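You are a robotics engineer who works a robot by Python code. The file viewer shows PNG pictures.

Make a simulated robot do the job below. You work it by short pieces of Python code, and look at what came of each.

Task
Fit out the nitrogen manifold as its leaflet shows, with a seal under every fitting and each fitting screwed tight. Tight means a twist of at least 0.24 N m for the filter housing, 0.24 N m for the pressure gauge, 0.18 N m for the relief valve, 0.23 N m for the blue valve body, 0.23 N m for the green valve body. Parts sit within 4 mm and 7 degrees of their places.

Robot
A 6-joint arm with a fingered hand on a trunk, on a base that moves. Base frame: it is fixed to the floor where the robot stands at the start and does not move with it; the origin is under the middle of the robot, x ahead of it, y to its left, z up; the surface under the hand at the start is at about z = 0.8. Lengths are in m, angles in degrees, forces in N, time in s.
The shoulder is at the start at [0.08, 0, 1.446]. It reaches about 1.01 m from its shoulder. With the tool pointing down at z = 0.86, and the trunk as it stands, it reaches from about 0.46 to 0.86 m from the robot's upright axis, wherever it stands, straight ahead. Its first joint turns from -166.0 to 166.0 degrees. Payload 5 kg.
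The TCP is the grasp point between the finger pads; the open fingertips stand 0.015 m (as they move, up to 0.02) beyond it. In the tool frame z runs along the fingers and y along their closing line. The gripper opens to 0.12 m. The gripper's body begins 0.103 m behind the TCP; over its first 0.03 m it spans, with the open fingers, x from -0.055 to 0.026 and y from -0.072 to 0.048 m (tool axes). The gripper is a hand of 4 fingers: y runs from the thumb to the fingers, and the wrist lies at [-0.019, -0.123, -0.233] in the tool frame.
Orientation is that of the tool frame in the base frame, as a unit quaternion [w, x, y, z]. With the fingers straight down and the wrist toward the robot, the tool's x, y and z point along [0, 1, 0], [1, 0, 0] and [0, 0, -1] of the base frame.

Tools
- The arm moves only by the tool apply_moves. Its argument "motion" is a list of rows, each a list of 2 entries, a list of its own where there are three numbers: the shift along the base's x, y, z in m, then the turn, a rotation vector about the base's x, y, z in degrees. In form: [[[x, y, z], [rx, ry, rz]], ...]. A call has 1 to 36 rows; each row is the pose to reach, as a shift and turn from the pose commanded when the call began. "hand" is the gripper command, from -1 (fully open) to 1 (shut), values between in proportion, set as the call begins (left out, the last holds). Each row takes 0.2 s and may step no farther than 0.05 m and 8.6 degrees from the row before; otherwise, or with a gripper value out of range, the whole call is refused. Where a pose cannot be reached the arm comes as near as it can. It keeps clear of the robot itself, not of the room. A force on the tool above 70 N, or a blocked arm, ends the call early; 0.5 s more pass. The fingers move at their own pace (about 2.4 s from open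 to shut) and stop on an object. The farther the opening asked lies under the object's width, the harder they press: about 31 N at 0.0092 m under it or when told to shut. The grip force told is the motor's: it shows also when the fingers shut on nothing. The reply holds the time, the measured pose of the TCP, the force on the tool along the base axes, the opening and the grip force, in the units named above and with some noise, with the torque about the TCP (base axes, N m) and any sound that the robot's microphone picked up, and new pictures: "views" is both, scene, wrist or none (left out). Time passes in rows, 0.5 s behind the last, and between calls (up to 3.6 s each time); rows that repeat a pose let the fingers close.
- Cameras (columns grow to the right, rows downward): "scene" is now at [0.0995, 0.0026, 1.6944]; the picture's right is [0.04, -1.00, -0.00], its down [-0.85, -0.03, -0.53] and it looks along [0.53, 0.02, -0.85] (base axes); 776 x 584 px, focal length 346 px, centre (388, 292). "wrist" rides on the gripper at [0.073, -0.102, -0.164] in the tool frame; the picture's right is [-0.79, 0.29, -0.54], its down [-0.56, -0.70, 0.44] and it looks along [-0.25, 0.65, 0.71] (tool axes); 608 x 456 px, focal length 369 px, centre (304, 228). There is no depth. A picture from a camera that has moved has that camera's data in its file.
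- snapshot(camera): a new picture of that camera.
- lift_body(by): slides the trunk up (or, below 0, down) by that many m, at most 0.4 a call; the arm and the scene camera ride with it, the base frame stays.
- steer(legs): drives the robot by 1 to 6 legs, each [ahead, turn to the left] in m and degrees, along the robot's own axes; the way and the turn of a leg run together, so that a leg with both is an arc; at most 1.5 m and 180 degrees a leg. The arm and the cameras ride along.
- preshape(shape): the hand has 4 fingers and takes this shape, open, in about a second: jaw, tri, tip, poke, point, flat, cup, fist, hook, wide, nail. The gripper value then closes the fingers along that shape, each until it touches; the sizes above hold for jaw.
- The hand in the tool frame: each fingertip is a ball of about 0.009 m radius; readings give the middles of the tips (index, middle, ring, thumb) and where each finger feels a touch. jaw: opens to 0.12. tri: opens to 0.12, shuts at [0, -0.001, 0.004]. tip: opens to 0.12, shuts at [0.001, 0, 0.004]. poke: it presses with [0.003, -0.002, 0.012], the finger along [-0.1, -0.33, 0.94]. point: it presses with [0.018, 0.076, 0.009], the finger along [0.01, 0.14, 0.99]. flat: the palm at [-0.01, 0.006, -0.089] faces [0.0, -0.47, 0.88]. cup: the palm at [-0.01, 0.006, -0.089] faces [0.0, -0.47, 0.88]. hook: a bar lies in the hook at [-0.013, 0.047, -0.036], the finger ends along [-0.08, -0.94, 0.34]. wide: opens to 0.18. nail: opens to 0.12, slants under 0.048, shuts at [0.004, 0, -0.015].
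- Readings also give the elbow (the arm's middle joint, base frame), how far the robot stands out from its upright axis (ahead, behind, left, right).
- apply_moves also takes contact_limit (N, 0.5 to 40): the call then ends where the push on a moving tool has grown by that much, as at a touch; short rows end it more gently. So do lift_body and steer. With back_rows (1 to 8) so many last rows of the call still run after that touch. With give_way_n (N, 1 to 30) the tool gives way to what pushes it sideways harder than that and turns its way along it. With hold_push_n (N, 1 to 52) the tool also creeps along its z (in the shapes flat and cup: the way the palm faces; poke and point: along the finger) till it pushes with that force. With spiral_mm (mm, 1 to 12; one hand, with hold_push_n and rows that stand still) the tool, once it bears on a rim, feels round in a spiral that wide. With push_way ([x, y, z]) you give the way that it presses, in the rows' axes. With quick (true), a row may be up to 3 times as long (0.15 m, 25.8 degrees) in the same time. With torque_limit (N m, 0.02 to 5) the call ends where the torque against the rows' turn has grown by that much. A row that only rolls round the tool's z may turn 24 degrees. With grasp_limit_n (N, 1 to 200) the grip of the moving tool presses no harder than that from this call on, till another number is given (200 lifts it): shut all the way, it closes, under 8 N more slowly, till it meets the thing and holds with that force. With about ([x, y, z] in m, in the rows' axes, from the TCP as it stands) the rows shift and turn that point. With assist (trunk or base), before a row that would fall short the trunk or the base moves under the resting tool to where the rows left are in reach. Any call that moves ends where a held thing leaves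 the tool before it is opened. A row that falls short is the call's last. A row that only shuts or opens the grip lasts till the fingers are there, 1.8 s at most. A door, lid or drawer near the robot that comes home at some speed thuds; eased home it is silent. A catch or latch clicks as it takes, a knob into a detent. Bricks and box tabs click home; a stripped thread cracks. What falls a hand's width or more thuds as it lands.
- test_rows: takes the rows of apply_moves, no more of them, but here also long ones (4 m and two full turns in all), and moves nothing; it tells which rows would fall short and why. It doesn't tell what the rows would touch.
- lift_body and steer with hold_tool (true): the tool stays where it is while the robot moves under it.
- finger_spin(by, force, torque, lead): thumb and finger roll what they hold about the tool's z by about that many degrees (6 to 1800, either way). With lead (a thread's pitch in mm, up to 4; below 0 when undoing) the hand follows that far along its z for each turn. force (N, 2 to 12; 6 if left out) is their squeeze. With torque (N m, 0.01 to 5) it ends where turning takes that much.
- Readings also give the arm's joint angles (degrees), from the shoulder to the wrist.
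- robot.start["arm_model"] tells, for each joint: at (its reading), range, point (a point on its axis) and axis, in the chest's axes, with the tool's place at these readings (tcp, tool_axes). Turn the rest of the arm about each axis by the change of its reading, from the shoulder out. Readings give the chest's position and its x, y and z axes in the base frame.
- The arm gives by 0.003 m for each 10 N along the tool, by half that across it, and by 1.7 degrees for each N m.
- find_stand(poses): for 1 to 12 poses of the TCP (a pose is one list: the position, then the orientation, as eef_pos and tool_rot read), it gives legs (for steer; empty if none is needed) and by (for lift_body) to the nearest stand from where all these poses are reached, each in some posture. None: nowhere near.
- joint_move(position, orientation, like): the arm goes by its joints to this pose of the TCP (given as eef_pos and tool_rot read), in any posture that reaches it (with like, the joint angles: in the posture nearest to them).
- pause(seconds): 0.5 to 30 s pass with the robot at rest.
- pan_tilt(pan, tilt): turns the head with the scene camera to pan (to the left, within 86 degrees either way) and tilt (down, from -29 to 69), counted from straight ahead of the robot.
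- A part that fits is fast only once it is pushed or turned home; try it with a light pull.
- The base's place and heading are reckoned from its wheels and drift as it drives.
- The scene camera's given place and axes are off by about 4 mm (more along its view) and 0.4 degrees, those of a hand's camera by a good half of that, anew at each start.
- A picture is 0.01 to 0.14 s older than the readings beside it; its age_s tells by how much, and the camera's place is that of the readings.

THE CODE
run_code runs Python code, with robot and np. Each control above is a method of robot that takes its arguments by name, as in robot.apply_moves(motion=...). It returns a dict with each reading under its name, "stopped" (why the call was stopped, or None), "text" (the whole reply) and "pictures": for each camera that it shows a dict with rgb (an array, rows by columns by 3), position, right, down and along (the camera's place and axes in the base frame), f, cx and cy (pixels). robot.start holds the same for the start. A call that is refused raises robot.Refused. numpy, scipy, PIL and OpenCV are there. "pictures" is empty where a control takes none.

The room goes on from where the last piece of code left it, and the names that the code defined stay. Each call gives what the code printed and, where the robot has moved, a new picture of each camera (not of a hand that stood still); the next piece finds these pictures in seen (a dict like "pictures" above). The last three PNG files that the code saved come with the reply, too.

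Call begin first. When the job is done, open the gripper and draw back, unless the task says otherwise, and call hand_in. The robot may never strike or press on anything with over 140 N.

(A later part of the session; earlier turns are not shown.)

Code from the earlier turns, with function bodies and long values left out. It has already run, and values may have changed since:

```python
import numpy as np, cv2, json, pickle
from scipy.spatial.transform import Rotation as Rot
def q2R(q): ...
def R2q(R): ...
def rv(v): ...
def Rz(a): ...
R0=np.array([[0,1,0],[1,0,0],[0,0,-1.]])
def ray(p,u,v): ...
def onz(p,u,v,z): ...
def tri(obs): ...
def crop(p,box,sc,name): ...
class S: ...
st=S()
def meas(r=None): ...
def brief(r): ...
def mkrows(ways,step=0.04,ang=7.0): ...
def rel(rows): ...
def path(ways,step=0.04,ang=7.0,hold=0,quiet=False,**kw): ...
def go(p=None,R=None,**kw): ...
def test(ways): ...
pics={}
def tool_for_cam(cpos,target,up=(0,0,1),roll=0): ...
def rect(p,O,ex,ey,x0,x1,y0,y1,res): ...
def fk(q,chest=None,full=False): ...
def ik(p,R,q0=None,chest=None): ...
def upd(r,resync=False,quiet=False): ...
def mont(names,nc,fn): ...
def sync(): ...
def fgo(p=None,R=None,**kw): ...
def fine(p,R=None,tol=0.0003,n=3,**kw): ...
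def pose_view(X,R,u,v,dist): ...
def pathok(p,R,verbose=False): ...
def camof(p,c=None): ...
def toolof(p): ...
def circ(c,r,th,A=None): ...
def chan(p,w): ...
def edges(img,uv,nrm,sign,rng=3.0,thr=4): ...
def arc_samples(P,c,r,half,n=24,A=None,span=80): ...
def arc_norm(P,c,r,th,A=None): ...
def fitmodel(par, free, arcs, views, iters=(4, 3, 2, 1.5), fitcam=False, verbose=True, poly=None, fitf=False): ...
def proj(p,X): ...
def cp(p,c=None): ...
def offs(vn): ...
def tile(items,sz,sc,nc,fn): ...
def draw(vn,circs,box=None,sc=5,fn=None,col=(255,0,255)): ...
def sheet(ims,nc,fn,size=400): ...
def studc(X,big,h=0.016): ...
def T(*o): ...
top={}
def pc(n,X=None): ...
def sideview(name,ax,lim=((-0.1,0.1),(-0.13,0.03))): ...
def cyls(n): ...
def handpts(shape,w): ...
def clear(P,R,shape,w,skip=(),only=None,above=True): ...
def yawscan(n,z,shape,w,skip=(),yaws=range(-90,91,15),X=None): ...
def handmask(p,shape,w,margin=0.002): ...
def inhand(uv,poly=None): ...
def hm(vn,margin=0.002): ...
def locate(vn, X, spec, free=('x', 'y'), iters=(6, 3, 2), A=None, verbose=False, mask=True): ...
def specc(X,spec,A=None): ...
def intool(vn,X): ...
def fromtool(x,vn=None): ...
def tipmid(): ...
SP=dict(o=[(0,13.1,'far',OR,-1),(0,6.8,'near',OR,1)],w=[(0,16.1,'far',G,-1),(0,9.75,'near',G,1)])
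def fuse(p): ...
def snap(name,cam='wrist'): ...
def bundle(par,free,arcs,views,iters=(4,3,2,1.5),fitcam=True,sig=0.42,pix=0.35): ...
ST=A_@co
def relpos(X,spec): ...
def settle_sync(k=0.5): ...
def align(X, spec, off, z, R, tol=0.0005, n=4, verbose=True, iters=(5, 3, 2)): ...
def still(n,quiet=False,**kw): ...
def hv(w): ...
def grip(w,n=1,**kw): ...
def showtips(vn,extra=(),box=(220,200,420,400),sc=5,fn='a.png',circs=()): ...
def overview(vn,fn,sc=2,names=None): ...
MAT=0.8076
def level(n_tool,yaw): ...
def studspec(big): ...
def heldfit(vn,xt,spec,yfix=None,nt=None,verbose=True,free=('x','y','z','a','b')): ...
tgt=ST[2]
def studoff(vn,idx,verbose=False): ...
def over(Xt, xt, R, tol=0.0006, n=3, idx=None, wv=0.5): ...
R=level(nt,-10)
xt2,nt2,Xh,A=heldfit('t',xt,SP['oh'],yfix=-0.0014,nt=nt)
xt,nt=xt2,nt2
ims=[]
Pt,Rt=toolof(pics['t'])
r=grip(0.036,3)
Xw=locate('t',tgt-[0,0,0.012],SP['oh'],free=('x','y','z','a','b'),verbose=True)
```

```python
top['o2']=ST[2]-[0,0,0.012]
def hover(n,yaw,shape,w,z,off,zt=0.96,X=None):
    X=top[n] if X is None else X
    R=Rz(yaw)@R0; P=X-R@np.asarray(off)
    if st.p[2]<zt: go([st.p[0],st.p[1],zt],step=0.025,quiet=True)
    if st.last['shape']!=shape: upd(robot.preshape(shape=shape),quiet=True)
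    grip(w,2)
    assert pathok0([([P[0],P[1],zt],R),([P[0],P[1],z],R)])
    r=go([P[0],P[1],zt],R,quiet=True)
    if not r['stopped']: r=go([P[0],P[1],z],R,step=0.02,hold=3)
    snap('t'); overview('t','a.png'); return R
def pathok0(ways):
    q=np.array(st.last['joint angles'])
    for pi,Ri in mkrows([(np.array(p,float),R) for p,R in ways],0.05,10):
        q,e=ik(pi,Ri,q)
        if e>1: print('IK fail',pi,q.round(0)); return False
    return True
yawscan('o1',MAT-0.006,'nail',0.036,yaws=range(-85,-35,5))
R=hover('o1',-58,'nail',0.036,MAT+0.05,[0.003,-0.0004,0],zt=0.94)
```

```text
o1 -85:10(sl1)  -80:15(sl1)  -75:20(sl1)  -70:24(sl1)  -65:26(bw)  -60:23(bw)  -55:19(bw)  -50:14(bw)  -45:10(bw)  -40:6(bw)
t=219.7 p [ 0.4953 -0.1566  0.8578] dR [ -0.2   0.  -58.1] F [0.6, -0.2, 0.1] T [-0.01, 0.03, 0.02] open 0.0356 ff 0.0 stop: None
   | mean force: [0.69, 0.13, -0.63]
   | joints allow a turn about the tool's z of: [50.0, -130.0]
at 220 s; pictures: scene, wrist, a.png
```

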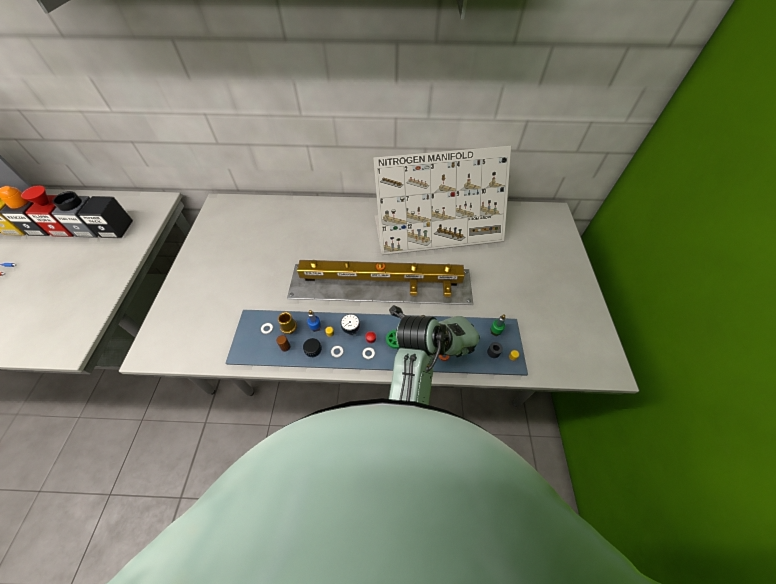

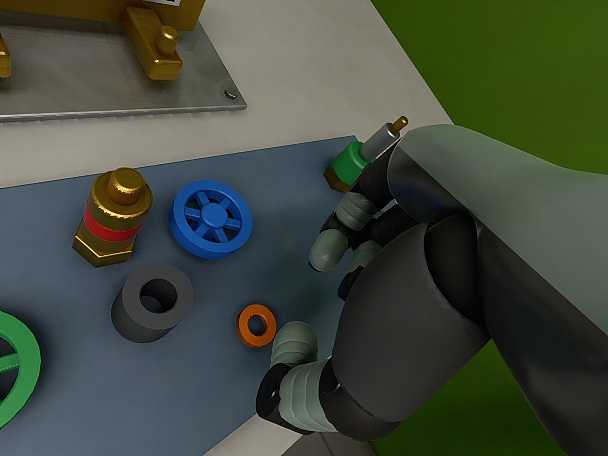

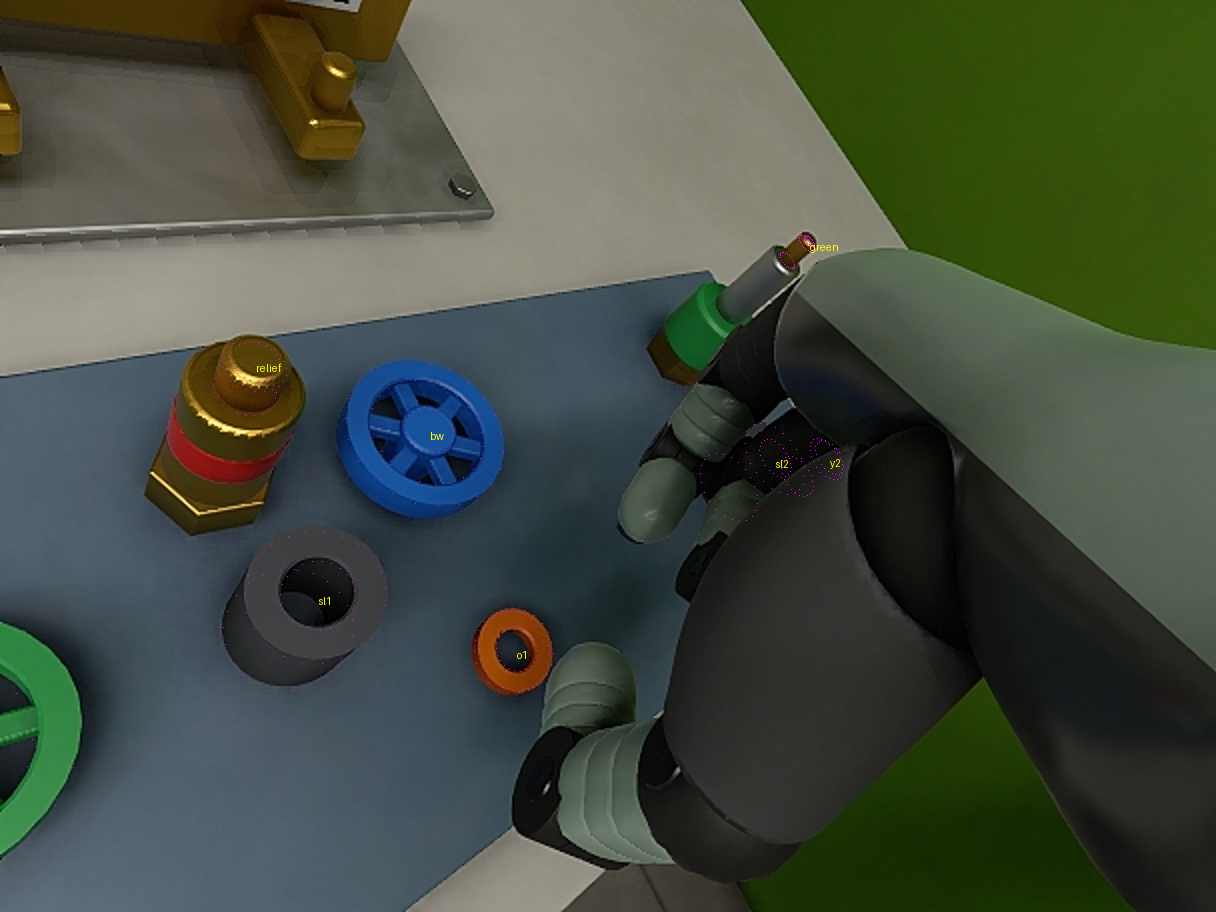

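```python
def pick_washer(n,R,spec,offx=0.0022,zal=0.002):
    r=go([st.p[0],st.p[1],MAT+zal+0.003],R,step=0.005,hold=2,contact_limit=2.5,quiet=True)
    if r['stopped']: return None
    Xn=align(top[n],spec,[offx,-0.0006,0],MAT+zal,R,tol=0.0008,n=3)
    if Xn is None: return None
    r=still(9,hold_push_n=3)
    if r['eef_pos'][2]>MAT-0.004: print('HIGH'); return None
    r=still(8,hand=1.0,grasp_limit_n=5,hold_push_n=3)
    snap('g'); Xg=locate('g',Xn,spec); xg=intool('g',Xg); print('in hand on mat',xg)
    r=go(st.p+[0,0,0.032],step=0.008,hold=2); print(r['fingertips'])
    snap('t'); return xg
xg=pick_washer('o1',R,SP['o'])
xt,nt,Xh,A=heldfit('t',xg+[0,0,0.001],SP['oh'],yfix=xg[1]); print(xt,nt)
showtips('t',circs=specc(Xh,SP['o'],A))
```

```text
align 0 seen-model [-0.1  0.2  0. ] err [ 0.9 -0.5 -2.8] [ 0.2  -0.01  0.16]
  align 1 seen-model [-0.5  0.1  0. ] err [ 1.  -0.4  0.3] [ 0.15 -0.12  0.07]
  align 2 seen-model [ 0.2 -1.   0. ] err [ 0.9 -0.7 -1.4] [ 0.22 -0.07  0.12]
  align 3 seen-model [-0.9 -0.3  0. ] err [-0.7  0.7  0.4] [ 0.24 -0.15  0.09]
t=226.5 p [ 0.4969 -0.158   0.8017] dR [ -0.3  -0.3 -58.1] F [0.1, 0.5, 4.0] T [-0.02, -0.02, 0.01] open 0.0356 ff 0.1 stop: None
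   | mean force: [0.21, 0.21, 1.4]
   | touch: [[0.0078, 0.0218, -0.0061], -, -, -]
   | joints allow a turn about the tool's z of: [70.0, -160.0]
t=228.6 p [ 0.4967 -0.1578  0.8013] dR [ -0.3  -0.1 -58.1] F [0.6, -0.3, 3.3] T [0.01, 0.0, -0.02] open 0.0193 ff 4.8 stop: None
   | mean force: [-0.07, -0.32, 2.58]
   | touch: [[0.0051, 0.0108, -0.011], -, -, [0.0001, -0.0142, -0.0079]]
   | joints allow a turn about the tool's z of: [70.0, -160.0]
in hand on mat [ 0.0026 -0.0013 -0.0107]
t=229.9 p [ 0.4974 -0.1566  0.833 ] dR [ -0.3  -0.1 -58.1] F [0.1, -0.6, -0.4] T [0.0, 0.0, -0.02] open 0.0189 ff 4.5 stop: None
   | mean force: [-0.2, -0.16, 0.12]
   | touch: [[0.001, 0.0114, -0.0078], -, -, [-0.0013, -0.0138, -0.0078]]
   | joints allow a turn about the tool's z of: [60.0, -140.0]
[[0.0044, 0.0168, -0.0155], [-0.0108, -0.0025, -0.0666], [-0.0324, -0.0053, -0.0757], [0.0031, -0.0205, -0.0167]]
n 38 med res 0.108 {'x': '499.7(0.15)', 'y': '-155.1(1.04)', 'z': '840.5(1.33)', 'a': '-5.3(1.54)', 'b': '6.2(2.00)'}
{'t': 0.11}
raw [ 0.0026 -0.0002 -0.0075] on y [ 0.0034 -0.0013 -0.0092]
[ 0.0034 -0.0013 -0.0092] [ 0.1398 -0.0222 -0.9899]
at 230 s; pictures: scene, wrist, a.png
```

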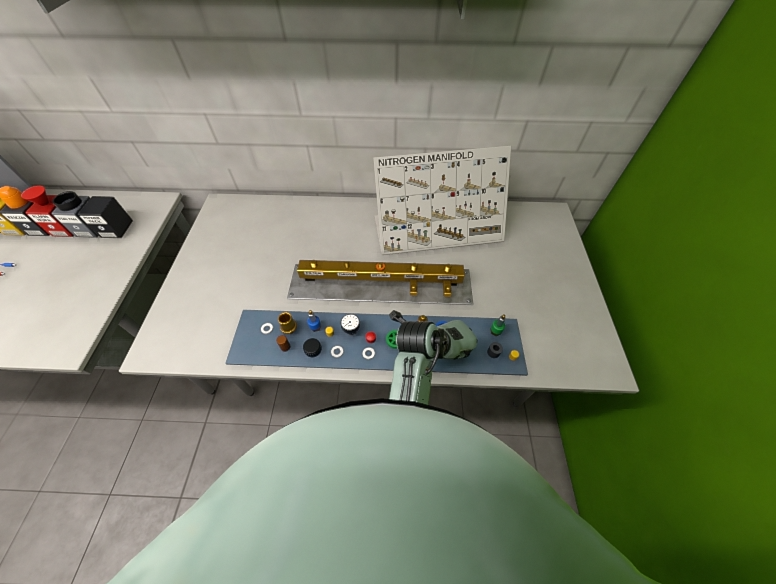

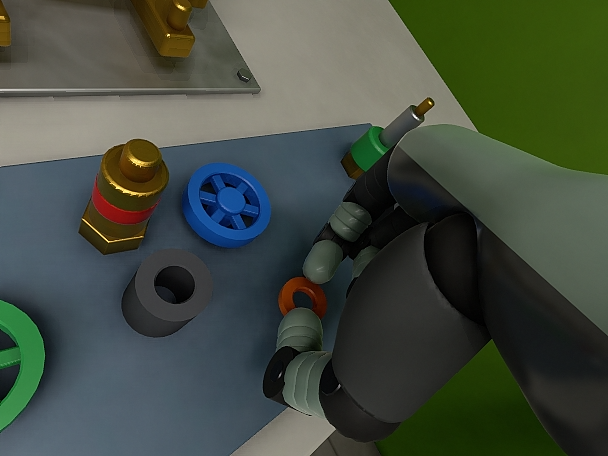

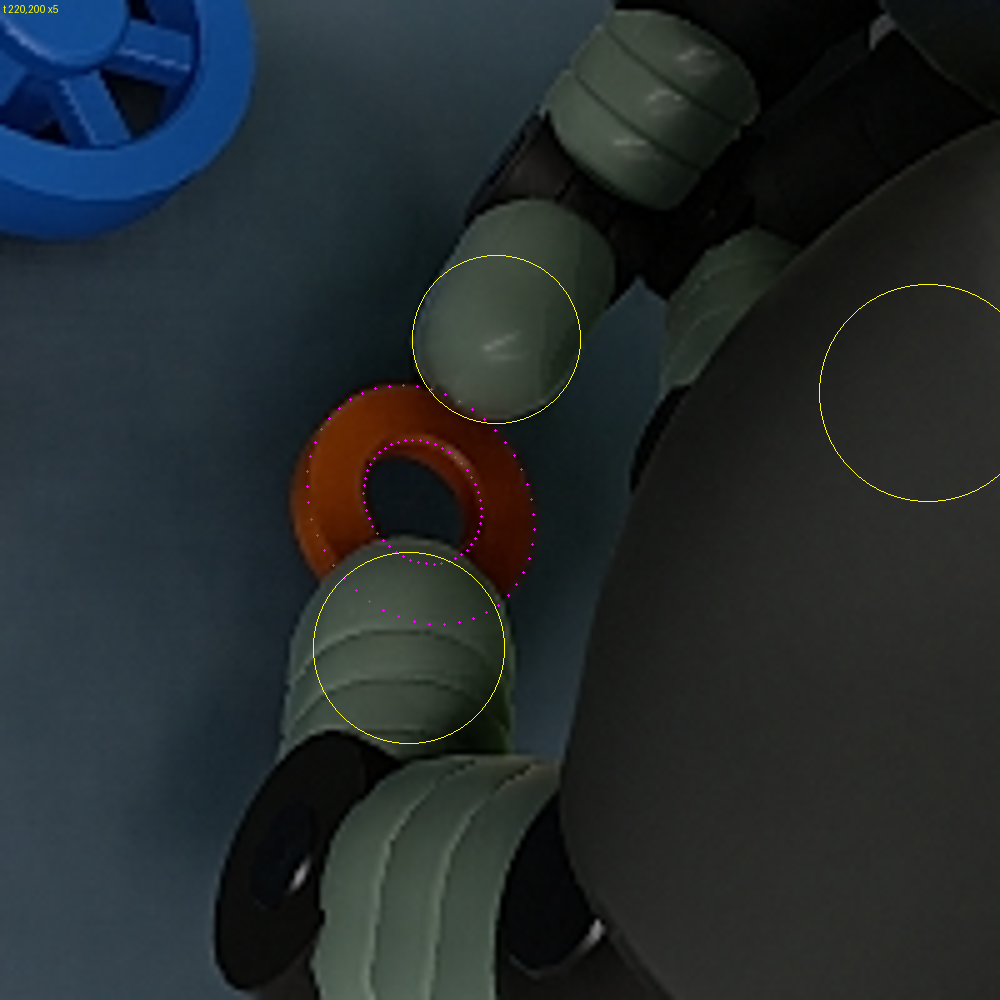

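```python
def carry_washer(i,xt,nt,spec,yfix,yaw=-10,idx=None):
    tgt=ST[i]; R=level(nt,yaw)
    go([st.p[0],st.p[1],0.945],step=0.02,quiet=True)
    P=tgt+[0,0,0.03]-R@xt
    assert pathok0([([P[0],P[1],0.945],R),(P-[0,0,0.04],R)])
    go([P[0],P[1],0.945],R,step=0.025,ang=4,quiet=True); go(P,R,step=0.01,hold=2,quiet=True)
    snap('t'); xt,nt,Xh,A=heldfit('t',xt,spec,yfix=yfix,nt=nt,verbose=False); print(xt,nt)
    R=level(nt,yaw)
    go(tgt+[0,0,0.012]-R@xt,R,step=0.006,hold=2,quiet=True)
    over(tgt+[0,0,0.008],xt,R,idx=idx)
    xt,nt,Xh,A=heldfit('t',xt,spec,yfix=yfix,nt=nt); print(xt,nt,A[:,2]); brief(st.last)
    showtips('t',circs=specc(Xh,spec[:2],A)+sum([specc(ST[j],studspec(j in(0,3,4))) for j in [i]+(idx or [])],[]),box=(80,220,380,380))
    return xt,nt
xt,nt=carry_washer(1,xt,nt,SP['oh'],xg[1],idx=[0])
```

```text
[ 0.0037 -0.0013 -0.0084] [ 0.1956  0.0035 -0.9807]
  over 0 vis [0.3 0.1 0. ] err [ 0.1 -0.8 -4.7] [-0.08  0.18 -0.07]
  over 1 vis [-0.4  0.9  0. ] err [-0.3 -0.7  1.5] [-0.13  0.13 -0.12]
  over 2 vis [ 0.3 -0.4  0. ] err [-0.5  0.7  0.8] [-0.09  0.15 -0.08]
  over 3 vis [-0.1  0.6  0. ] err [-0.6  0.2 -0. ] [-0.05  0.09 -0.14]
n 37 med res 0.1 {'x': '768.2(0.70)', 'y': '115.8(0.34)', 'z': '885.0(1.18)', 'a': '-0.1(1.45)', 'b': '0.2(2.12)'}
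{'t': 0.1}
raw [ 0.0029 -0.0001 -0.0064] on y [ 0.0037 -0.0013 -0.0084]
[ 0.0037 -0.0013 -0.0084] [ 0.1977  0.0068 -0.9802] [0.002  0.0006 1.    ]
t=240.0 p [0.7674 0.1136 0.8778] dR [11.2 -1.3 -9.8] F [-0.1, -0.1, 0.6] T [-0.02, 0.0, -0.02] open 0.018 ff 5.4 stop: None
   | mean force: [0.48, 0.43, 0.23]
   | touch: [[0.0002, 0.01, -0.0073], -, -, [-0.0004, -0.0138, -0.0074]]
   | joints allow a turn about the tool's z of: [80.0, -80.0]
at 240 s; pictures: scene, wrist, a.png
```

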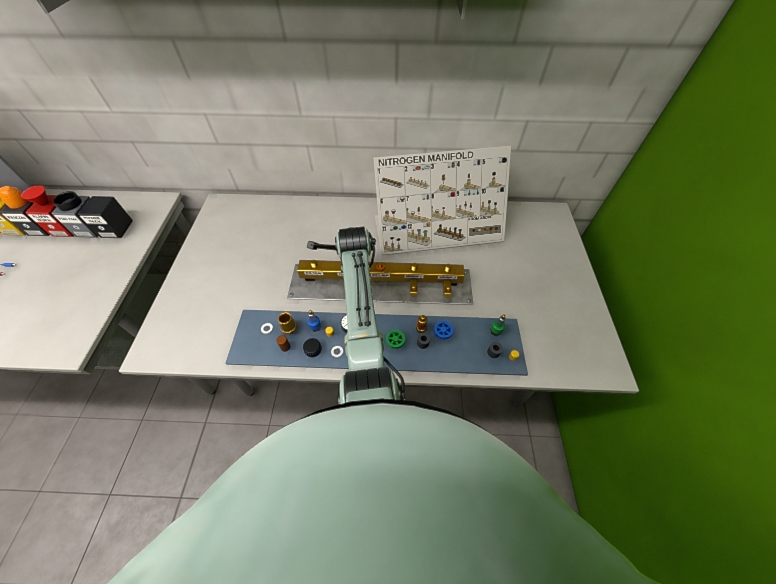

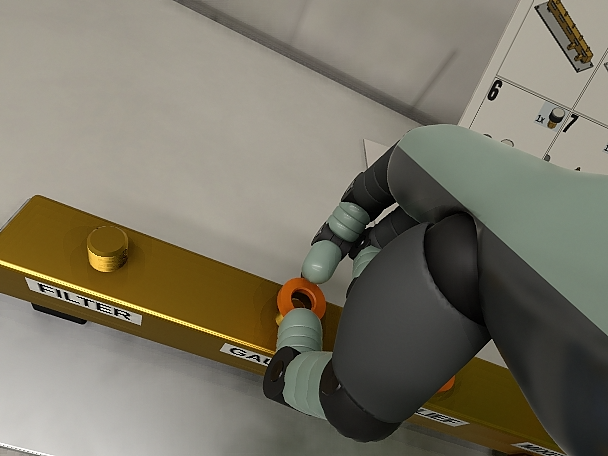

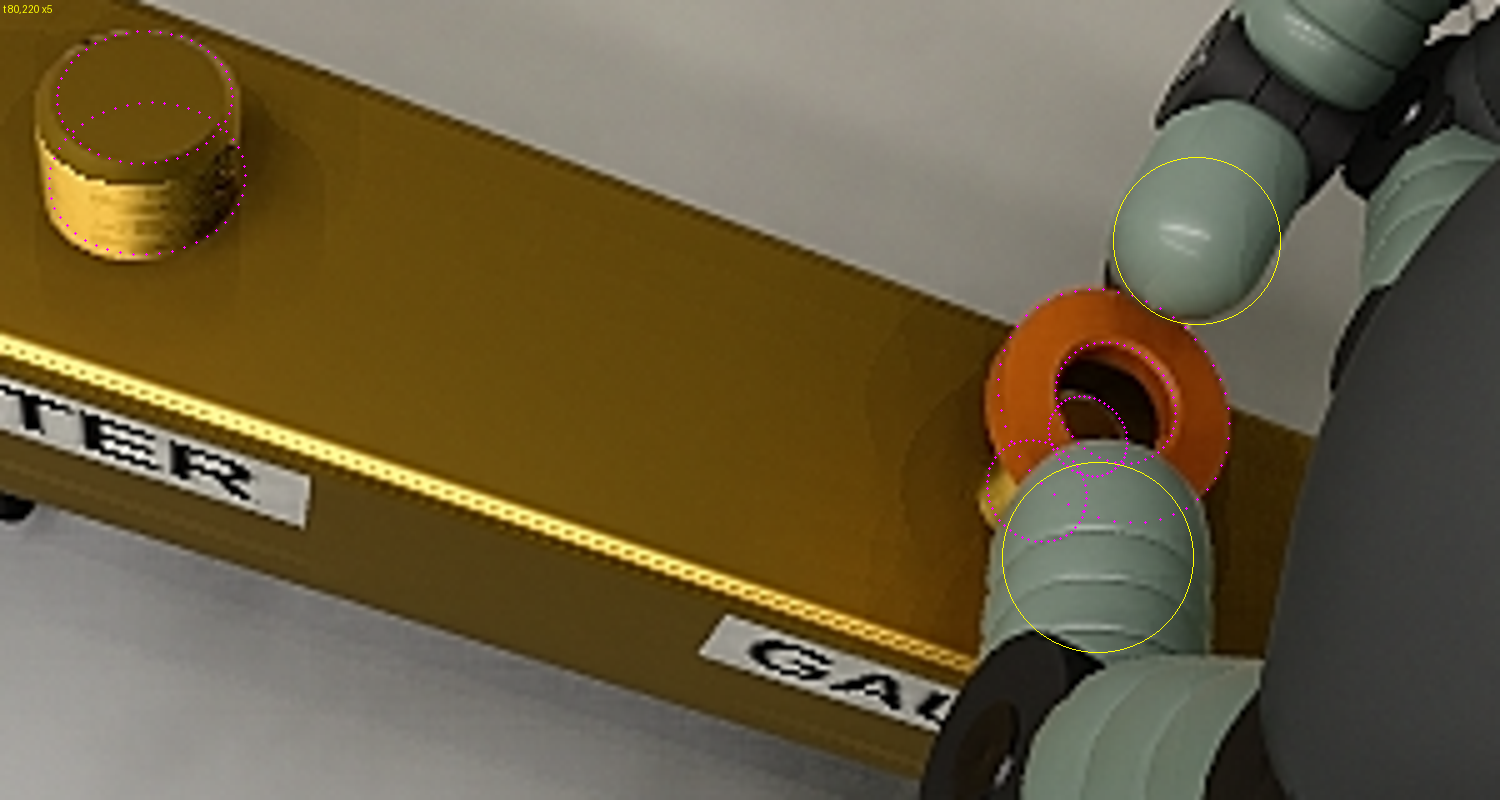

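```python
def insert_washer(i,xt,spec,wopen,corr=(0,0)):
    tgt=ST[i]; ims=[]
    for k,d in enumerate(([corr[0],corr[1],-0.004],[0,0,-0.005],[0,0,-0.004],[0,0,-0.009])):
        r=go(st.p+d,step=0.001,hold=1,contact_limit=2.0,quiet=True)
        snap('t'); Pt,Rt=toolof(pics['t']); e=Pt+Rt@xt-tgt; print(e*1000,r['contact_force'])
        ims.append(draw('t',specc(Pt+Rt@xt,spec,None)[1:2]+specc(tgt,studspec(i in(0,3,4)))[:1],box=(255,255,345,345),sc=5))
        if r['stopped']: break
    if e[2]<-0.010:
        r=grip(wopen,3)
        go(st.p+[0,0,0.03],step=0.008,quiet=True); go(st.p+[0,-0.03,0.04],hold=2,quiet=True); snap('t')
        ims.append(draw('t',specc(tgt-[0,0,0.012],spec[:2]),sc=6)); ok=True
    else: ok=False
    sheet(ims,3,'a.png',450); return ok
ok=insert_washer(1,xt,SP['oh'],0.036,corr=(-0.0004,0.0004)); print(ok)
```

```text
[-1.6915  0.0366  4.114 ] [-0.1, -1.1, 1.4]
[-0.4786 -0.6968 -0.6096] [0.4, 1.2, -0.4]
[-1.9462  0.345  -4.1635] [0.5, 0.5, 0.0]
[ -0.3959  -0.7661 -13.7173] [0.7, 0.0, 1.0]
True
at 250 s; pictures: scene, wrist, a.png
```

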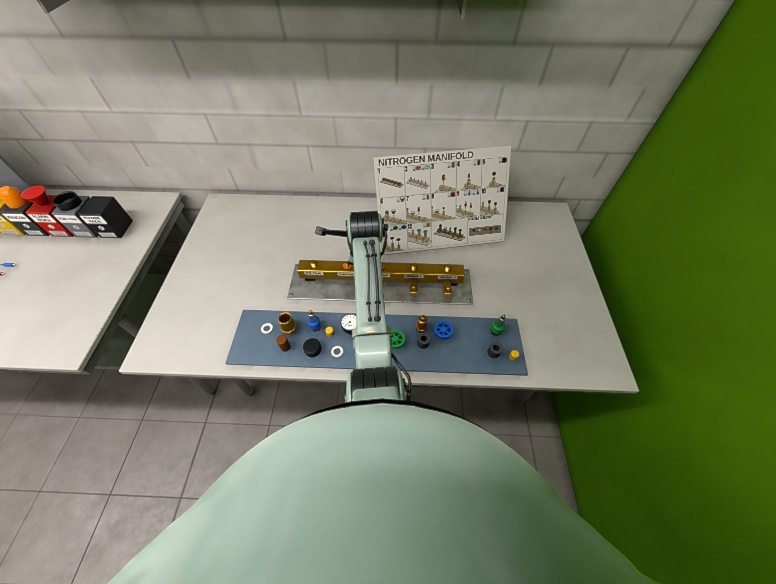

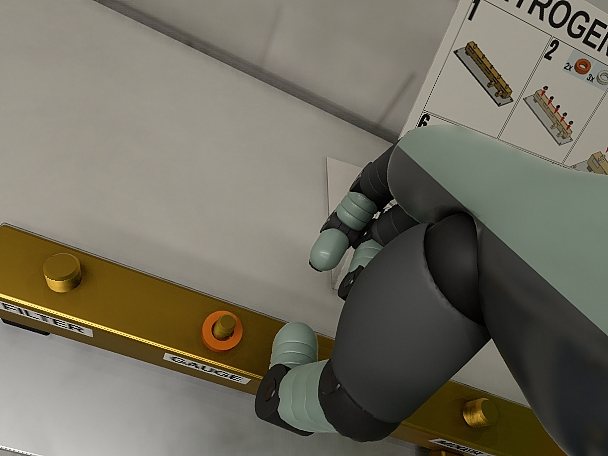

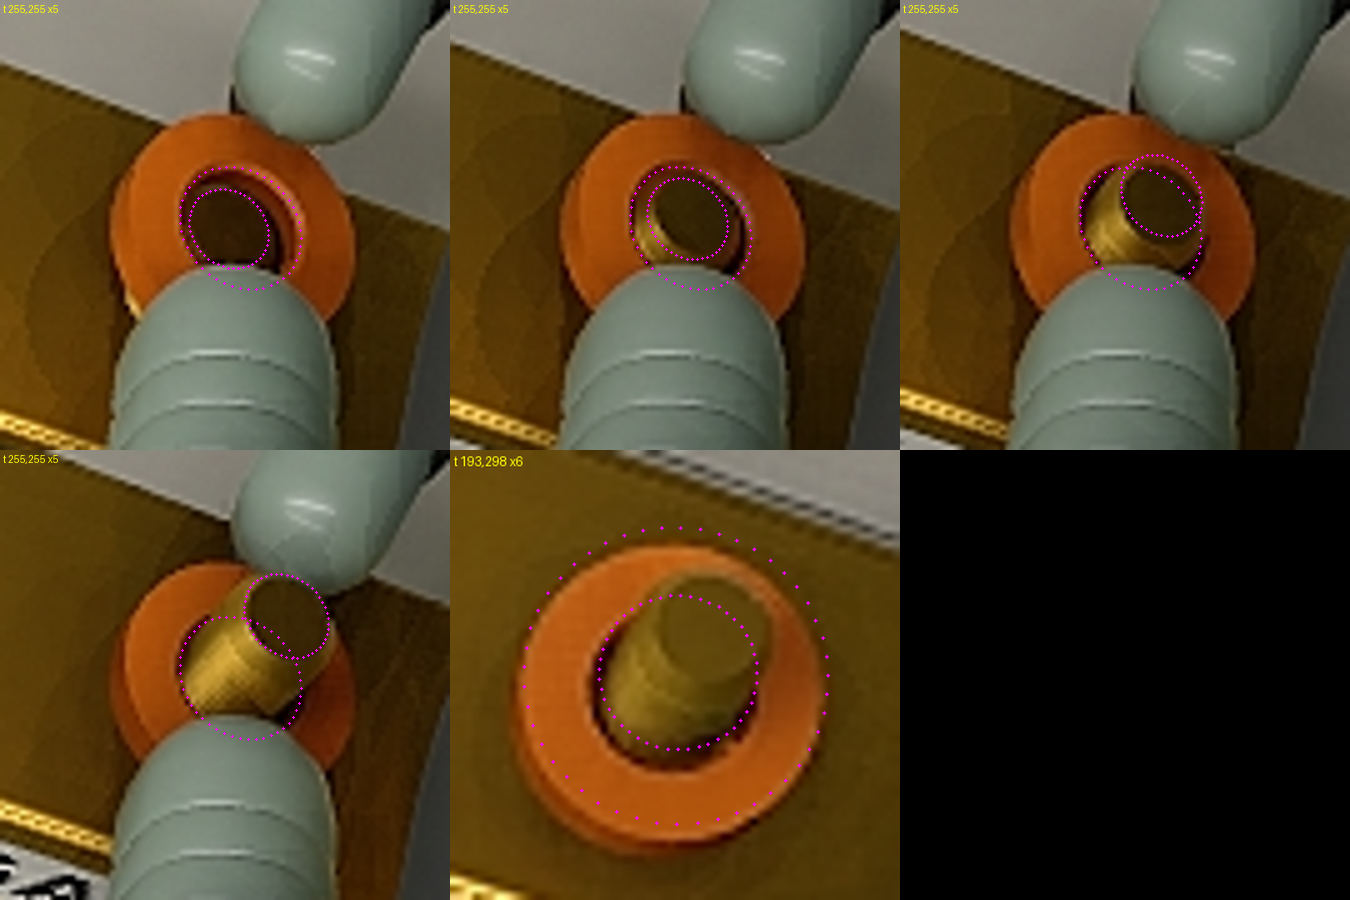

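```python
top['o1']=ST[1]-[0,0,0.013]
for w in ('w1','w2','w3'): top[w][2]=0.8118
SP['wh']=SP['w']
yawscan('w3',MAT-0.006,'nail',0.042,yaws=range(50,85,4))
R=hover('w3',62,'nail',0.042,MAT+0.06,[0.002,-0.0004,0],zt=0.94)
```

```text
w3 50:-1(gauge)  54:3(gauge)  58:8(gauge)  62:9(red)  66:8(gauge)  70:7(gauge)  74:5(gauge)  78:4(gauge)  82:4(gauge)
t=255.4 p [0.508  0.0471 0.8664] dR [ 0.   0.2 62.1] F [0.0, -0.2, -0.1] T [0.03, 0.02, -0.01] open 0.0418 ff 0.0 stop: None
   | mean force: [0.12, 0.05, -0.52]
   | joints allow a turn about the tool's z of: [140.0, -40.0]
at 255 s; pictures: scene, wrist, a.png
```

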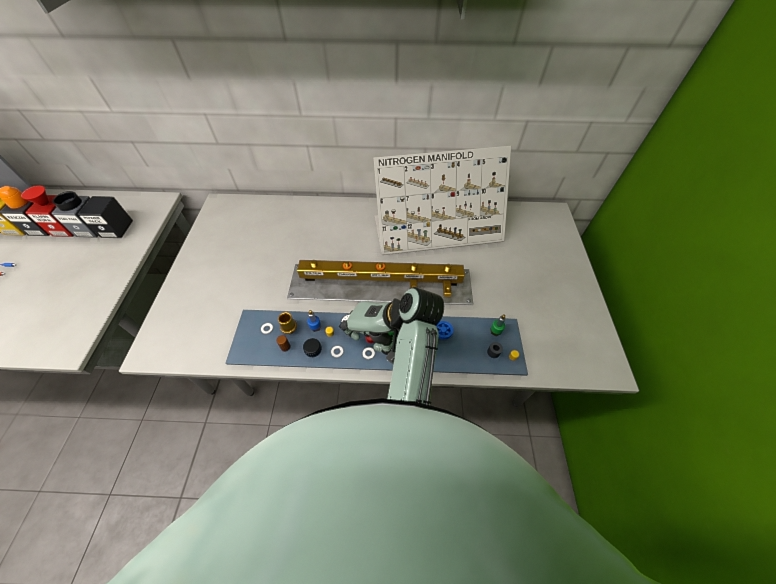

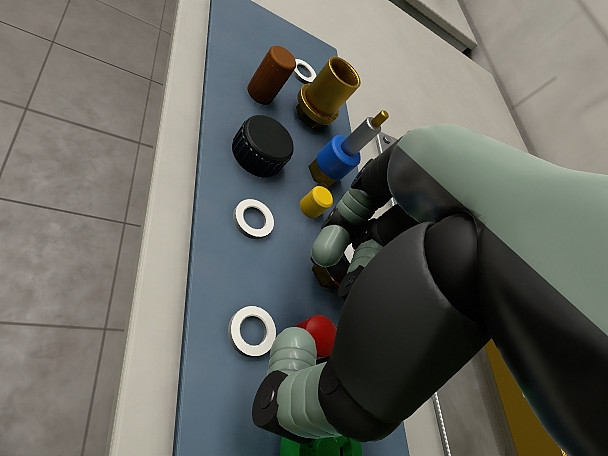

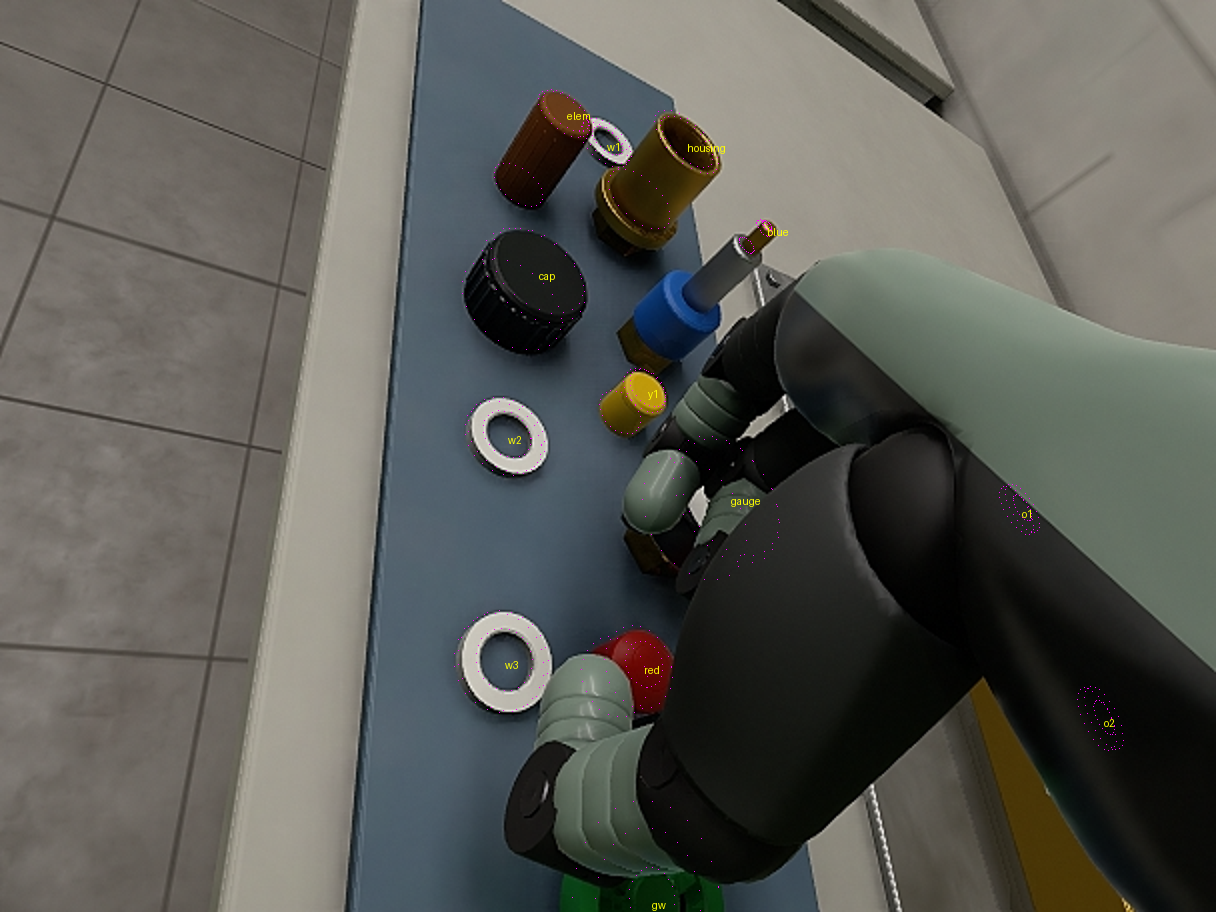

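```python
xg=pick_washer('w3',R,SP['w'],offx=0.0012)
if xg is not None:
    xt,nt,Xh,A=heldfit('t',xg+[0,0,0.001],SP['wh'],yfix=xg[1]); print(xt,nt)
    showtips('t',circs=specc(Xh,SP['w'],A))
```

```text
align 0 seen-model [0.2 0.4 0. ] err [-0.7  0.5 -3. ] [ 0.05 -0.06 -0.12]
  align 1 seen-model [ 0.3 -0.5  0. ] err [-1.4 -0.9  0.1] [ 0.07 -0.05 -0.21]
  align 2 seen-model [1.8 0.3 0. ] err [ 1.8  0.7 -1.5] [ 0.19  0.09 -0.21]
  align 3 seen-model [ 0.3 -0.3  0. ] err [ 0.1 -0.6  0.4] [ 0.14 -0.07 -0.15]
t=262.3 p [0.5087 0.0504 0.8016] dR [ 0.1 -0.1 62.2] F [-0.3, 0.5, 3.4] T [0.1, 0.0, 0.0] open 0.0417 ff 0.1 stop: None
   | mean force: [-0.2, 0.22, 1.05]
   | touch: [[0.0075, 0.0248, -0.0058], -, -, -]
   | joints allow a turn about the tool's z of: [160.0, -60.0]
t=265.1 p [0.5088 0.0491 0.8027] dR [ 0.   0.2 62.2] F [0.7, 0.4, 3.3] T [0.02, 0.01, 0.0] open 0.0231 ff 5.0 stop: None
   | mean force: [0.03, -0.2, 2.89]
   | touch: [[0.0028, 0.0141, -0.0093], -, -, [0.0002, -0.0154, -0.0073]]
   | joints allow a turn about the tool's z of: [160.0, -60.0]
in hand on mat [ 0.0017 -0.0006 -0.0095]
t=266.4 p [0.5066 0.0506 0.8328] dR [ 0.   0.2 62.2] F [0.3, 0.5, -0.1] T [0.02, -0.03, 0.0] open 0.0228 ff 4.7 stop: None
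   | mean force: [-0.32, -0.39, 0.51]
   | touch: [[-0.0019, 0.0138, -0.0065], -, -, [-0.0023, -0.0153, -0.0065]]
   | joints allow a turn about the tool's z of: [150.0, -50.0]
[[0.004, 0.0204, -0.015], [-0.0106, -0.0029, -0.0666], [-0.0327, -0.005, -0.0754], [0.0025, -0.023, -0.0156]]
n 24 med res 0.073 {'x': '505.4(1.10)', 'y': '51.0(0.72)', 'z': '840.9(1.62)', 'a': '-6.0(2.04)', 'b': '-12.6(1.29)'}
{'t': 0.07}
raw [ 0.0018 -0.0003 -0.0072] on y [ 0.002  -0.0006 -0.0076]
[ 0.002  -0.0006 -0.0076] [ 0.2415 -0.0096 -0.9704]
at 266 s; pictures: scene, wrist, a.png
```

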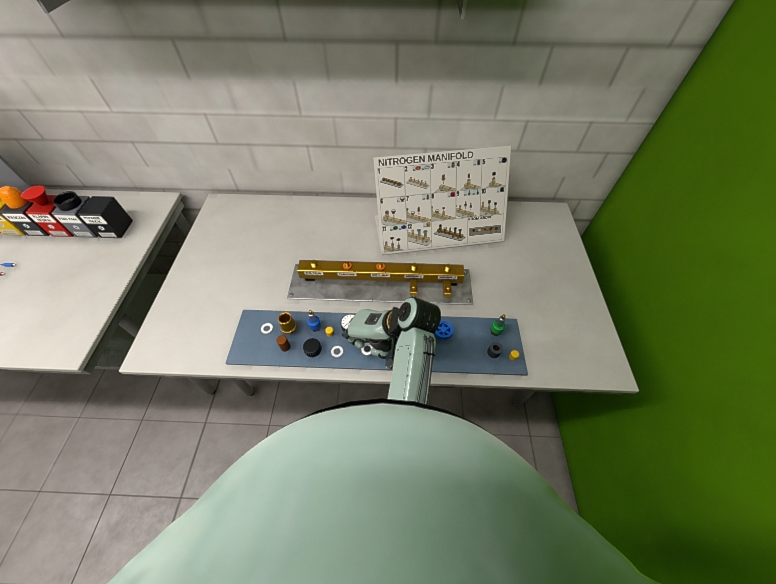

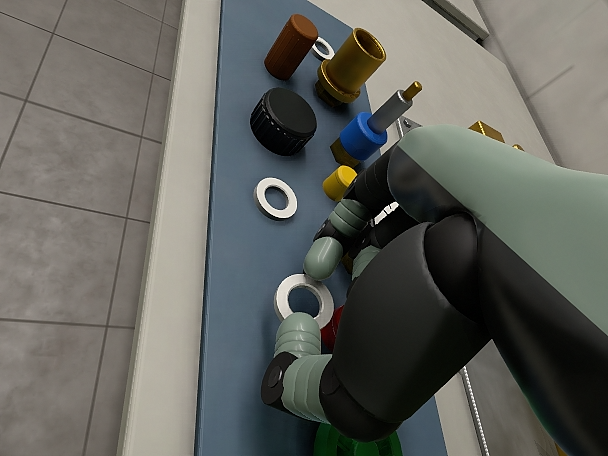

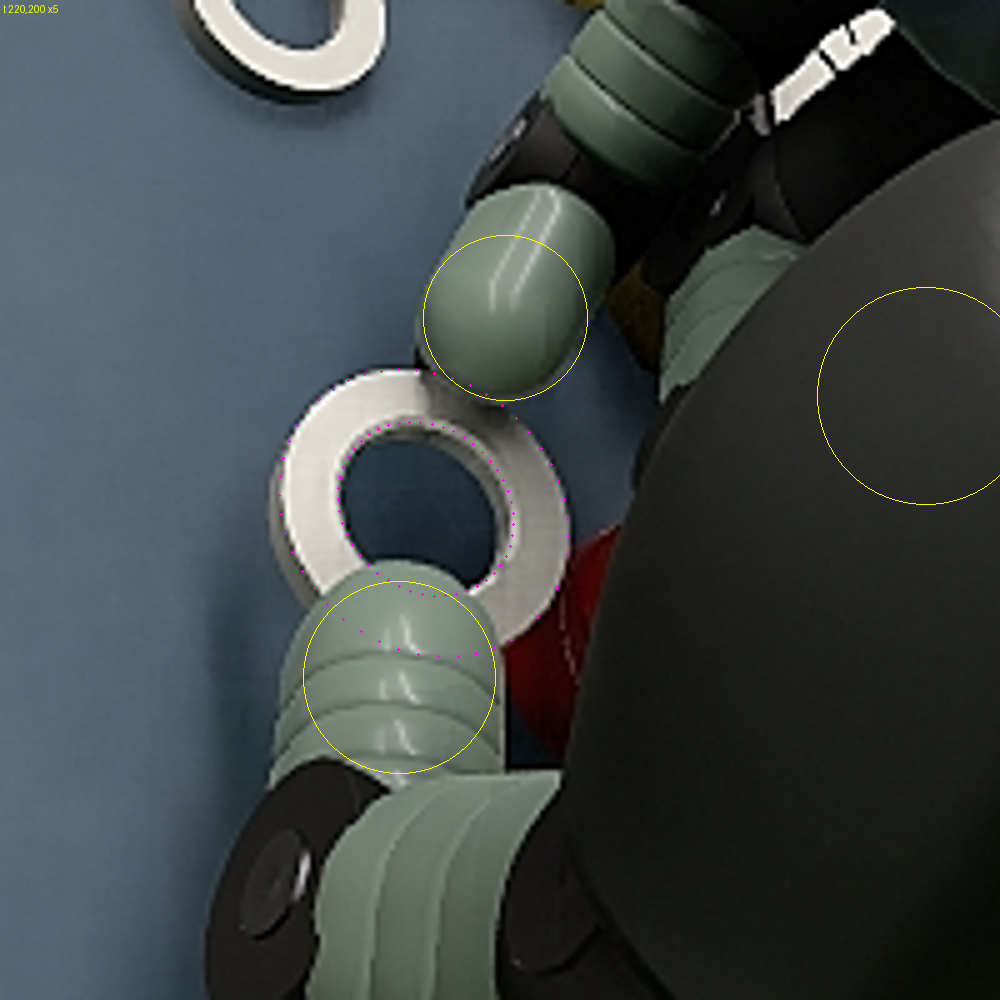

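```python
xt,nt=carry_washer(4,xt,nt,SP['wh'],-0.0007,yaw=-20,idx=[3])
```

```text
[ 0.0026 -0.0007 -0.0078] [ 0.3361 -0.0087 -0.9418]
  over 0 vis [-0.3 -0.4  0. ] err [ 2.3  0.1 -3.2] [-0.02  0.09  0.3 ]
  over 1 vis [-0.6  0.   0. ] err [-1.1 -1.3  1.2] [-0.    0.04  0.29]
  over 2 vis [-0.5  0.1  0. ] err [ 0.5  0.5 -0.7] [-0.01  0.12  0.37]
  over 3 vis [ 0.4 -0.2  0. ] err [ 0.1 -0.1 -1.1] [-0.02  0.13  0.32]
n 25 med res 0.06 {'x': '754.2(1.54)', 'y': '-184.0(0.61)', 'z': '886.5(2.49)', 'a': '1.9(1.98)', 'b': '-2.1(2.09)'}
{'t': 0.06}
raw [ 0.0017 -0.0001 -0.0065] on y [ 0.0022 -0.0007 -0.0075]
[ 0.0022 -0.0007 -0.0075] [ 0.2949 -0.0324 -0.955 ] [-0.0395 -0.0328  0.9987]
t=277.7 p [ 0.7549 -0.1831  0.8794] dR [ 19.5  -3.1 -20.1] F [-1.1, 0.4, -0.4] T [-0.04, 0.01, 0.02] open 0.0228 ff 5.2 stop: None
   | mean force: [0.12, -0.22, 0.19]
   | touch: [[-0.0017, 0.0141, -0.0072], -, -, [-0.0026, -0.0164, -0.0063]]
   | joints allow a turn about the tool's z of: [90.0, -50.0]
at 278 s; pictures: scene, wrist, a.png
```

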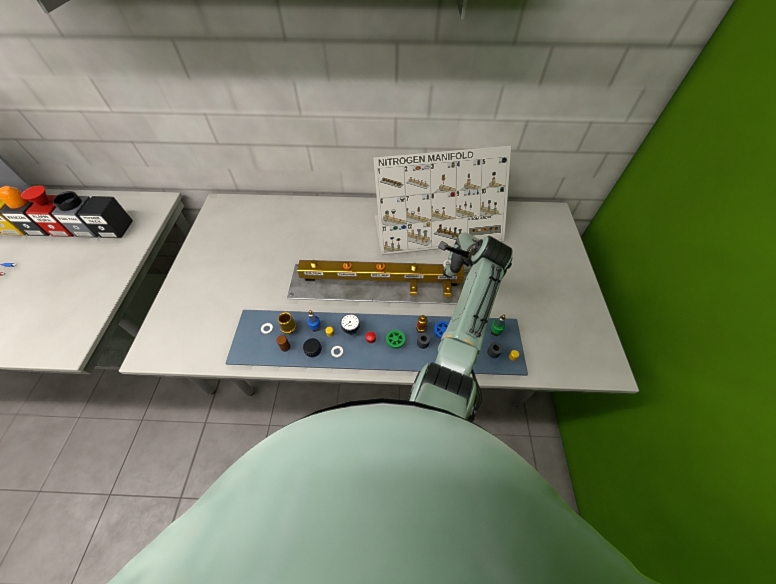

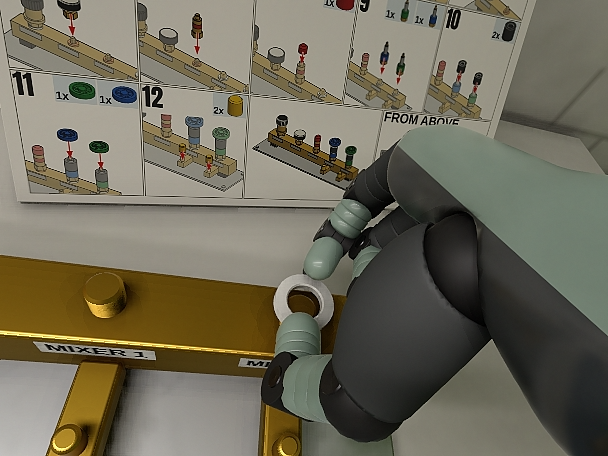

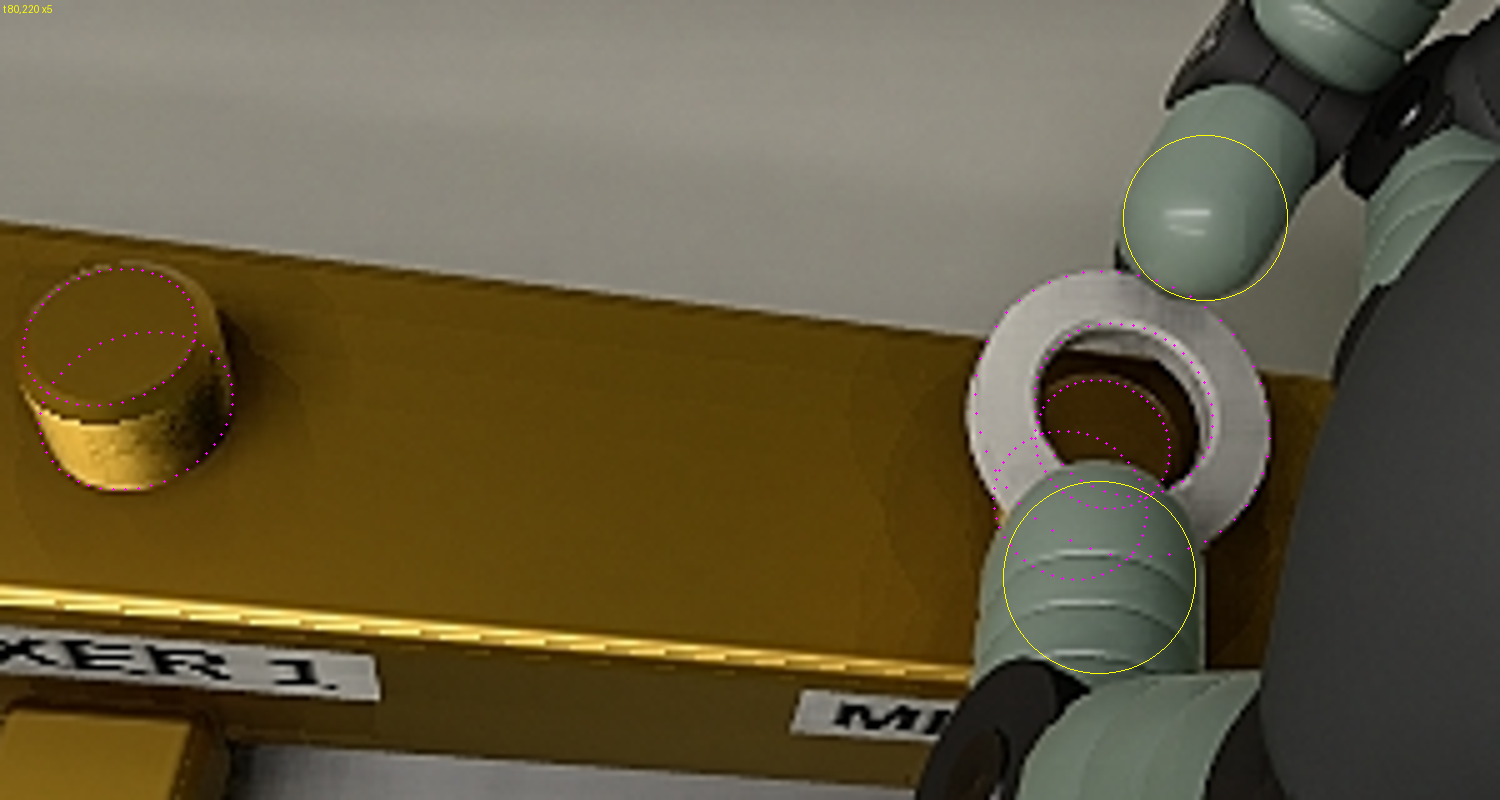

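```python
ok=insert_washer(4,xt,SP['wh'],0.042,corr=(0.0002,-0.0002)); print(ok)
if ok: top['w3']=ST[4]-[0,0,0.013]
for w in ('w1','w2'): yawscan(w,MAT-0.006,'nail',0.038,yaws=range(20,60,3))
```

```text
[-0.2534 -1.4833  3.9369] [0.4, -0.8, -0.4]
t=280.3 p [ 0.7542 -0.1848  0.8736] dR [ 19.5  -3.1 -20.1] F [-0.1, -0.3, -0.3] T [-0.02, 0.01, -0.01] open 0.0224 ff 4.9 stop: stopped in row 4: the force on the tool changed by as much as was asked; the commanded pose now lies on the row's line, as far along as the tool got
   | touch: [[-0.0016, 0.0139, -0.0065], -, -, [-0.0023, -0.0157, -0.0071]]
   | joints allow a turn about the tool's z of: [90.0, -50.0]
   | stopped in row 4: the force on the tool changed by as much as was asked; the commanded pose now lies on the row's line, as far along as the tool got
[-0.0703 -1.923   2.3162] [-0.1, -0.3, -0.3]
False
w1 20:3(housing)  23:3(housing)  26:4(housing)  29:5(housing)  32:6(housing)  35:7(elem)  38:5(elem)  41:3(elem)  44:2(elem)  47:1(elem)  50:1(elem)  53:1(elem)  56:2(elem)  59:0(housing)
w2 20:-10(y1)  23:-9(y1)  26:-9(y1)  29:-7(y1)  32:-5(gauge)  35:-3(gauge)  38:-2(gauge)  41:0(gauge)  44:2(gauge)  47:3(gauge)  50:0(cap)  53:-3(cap)  56:-5(cap)  59:-8(cap)
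at 280 s; pictures: scene, wrist, a.png
```

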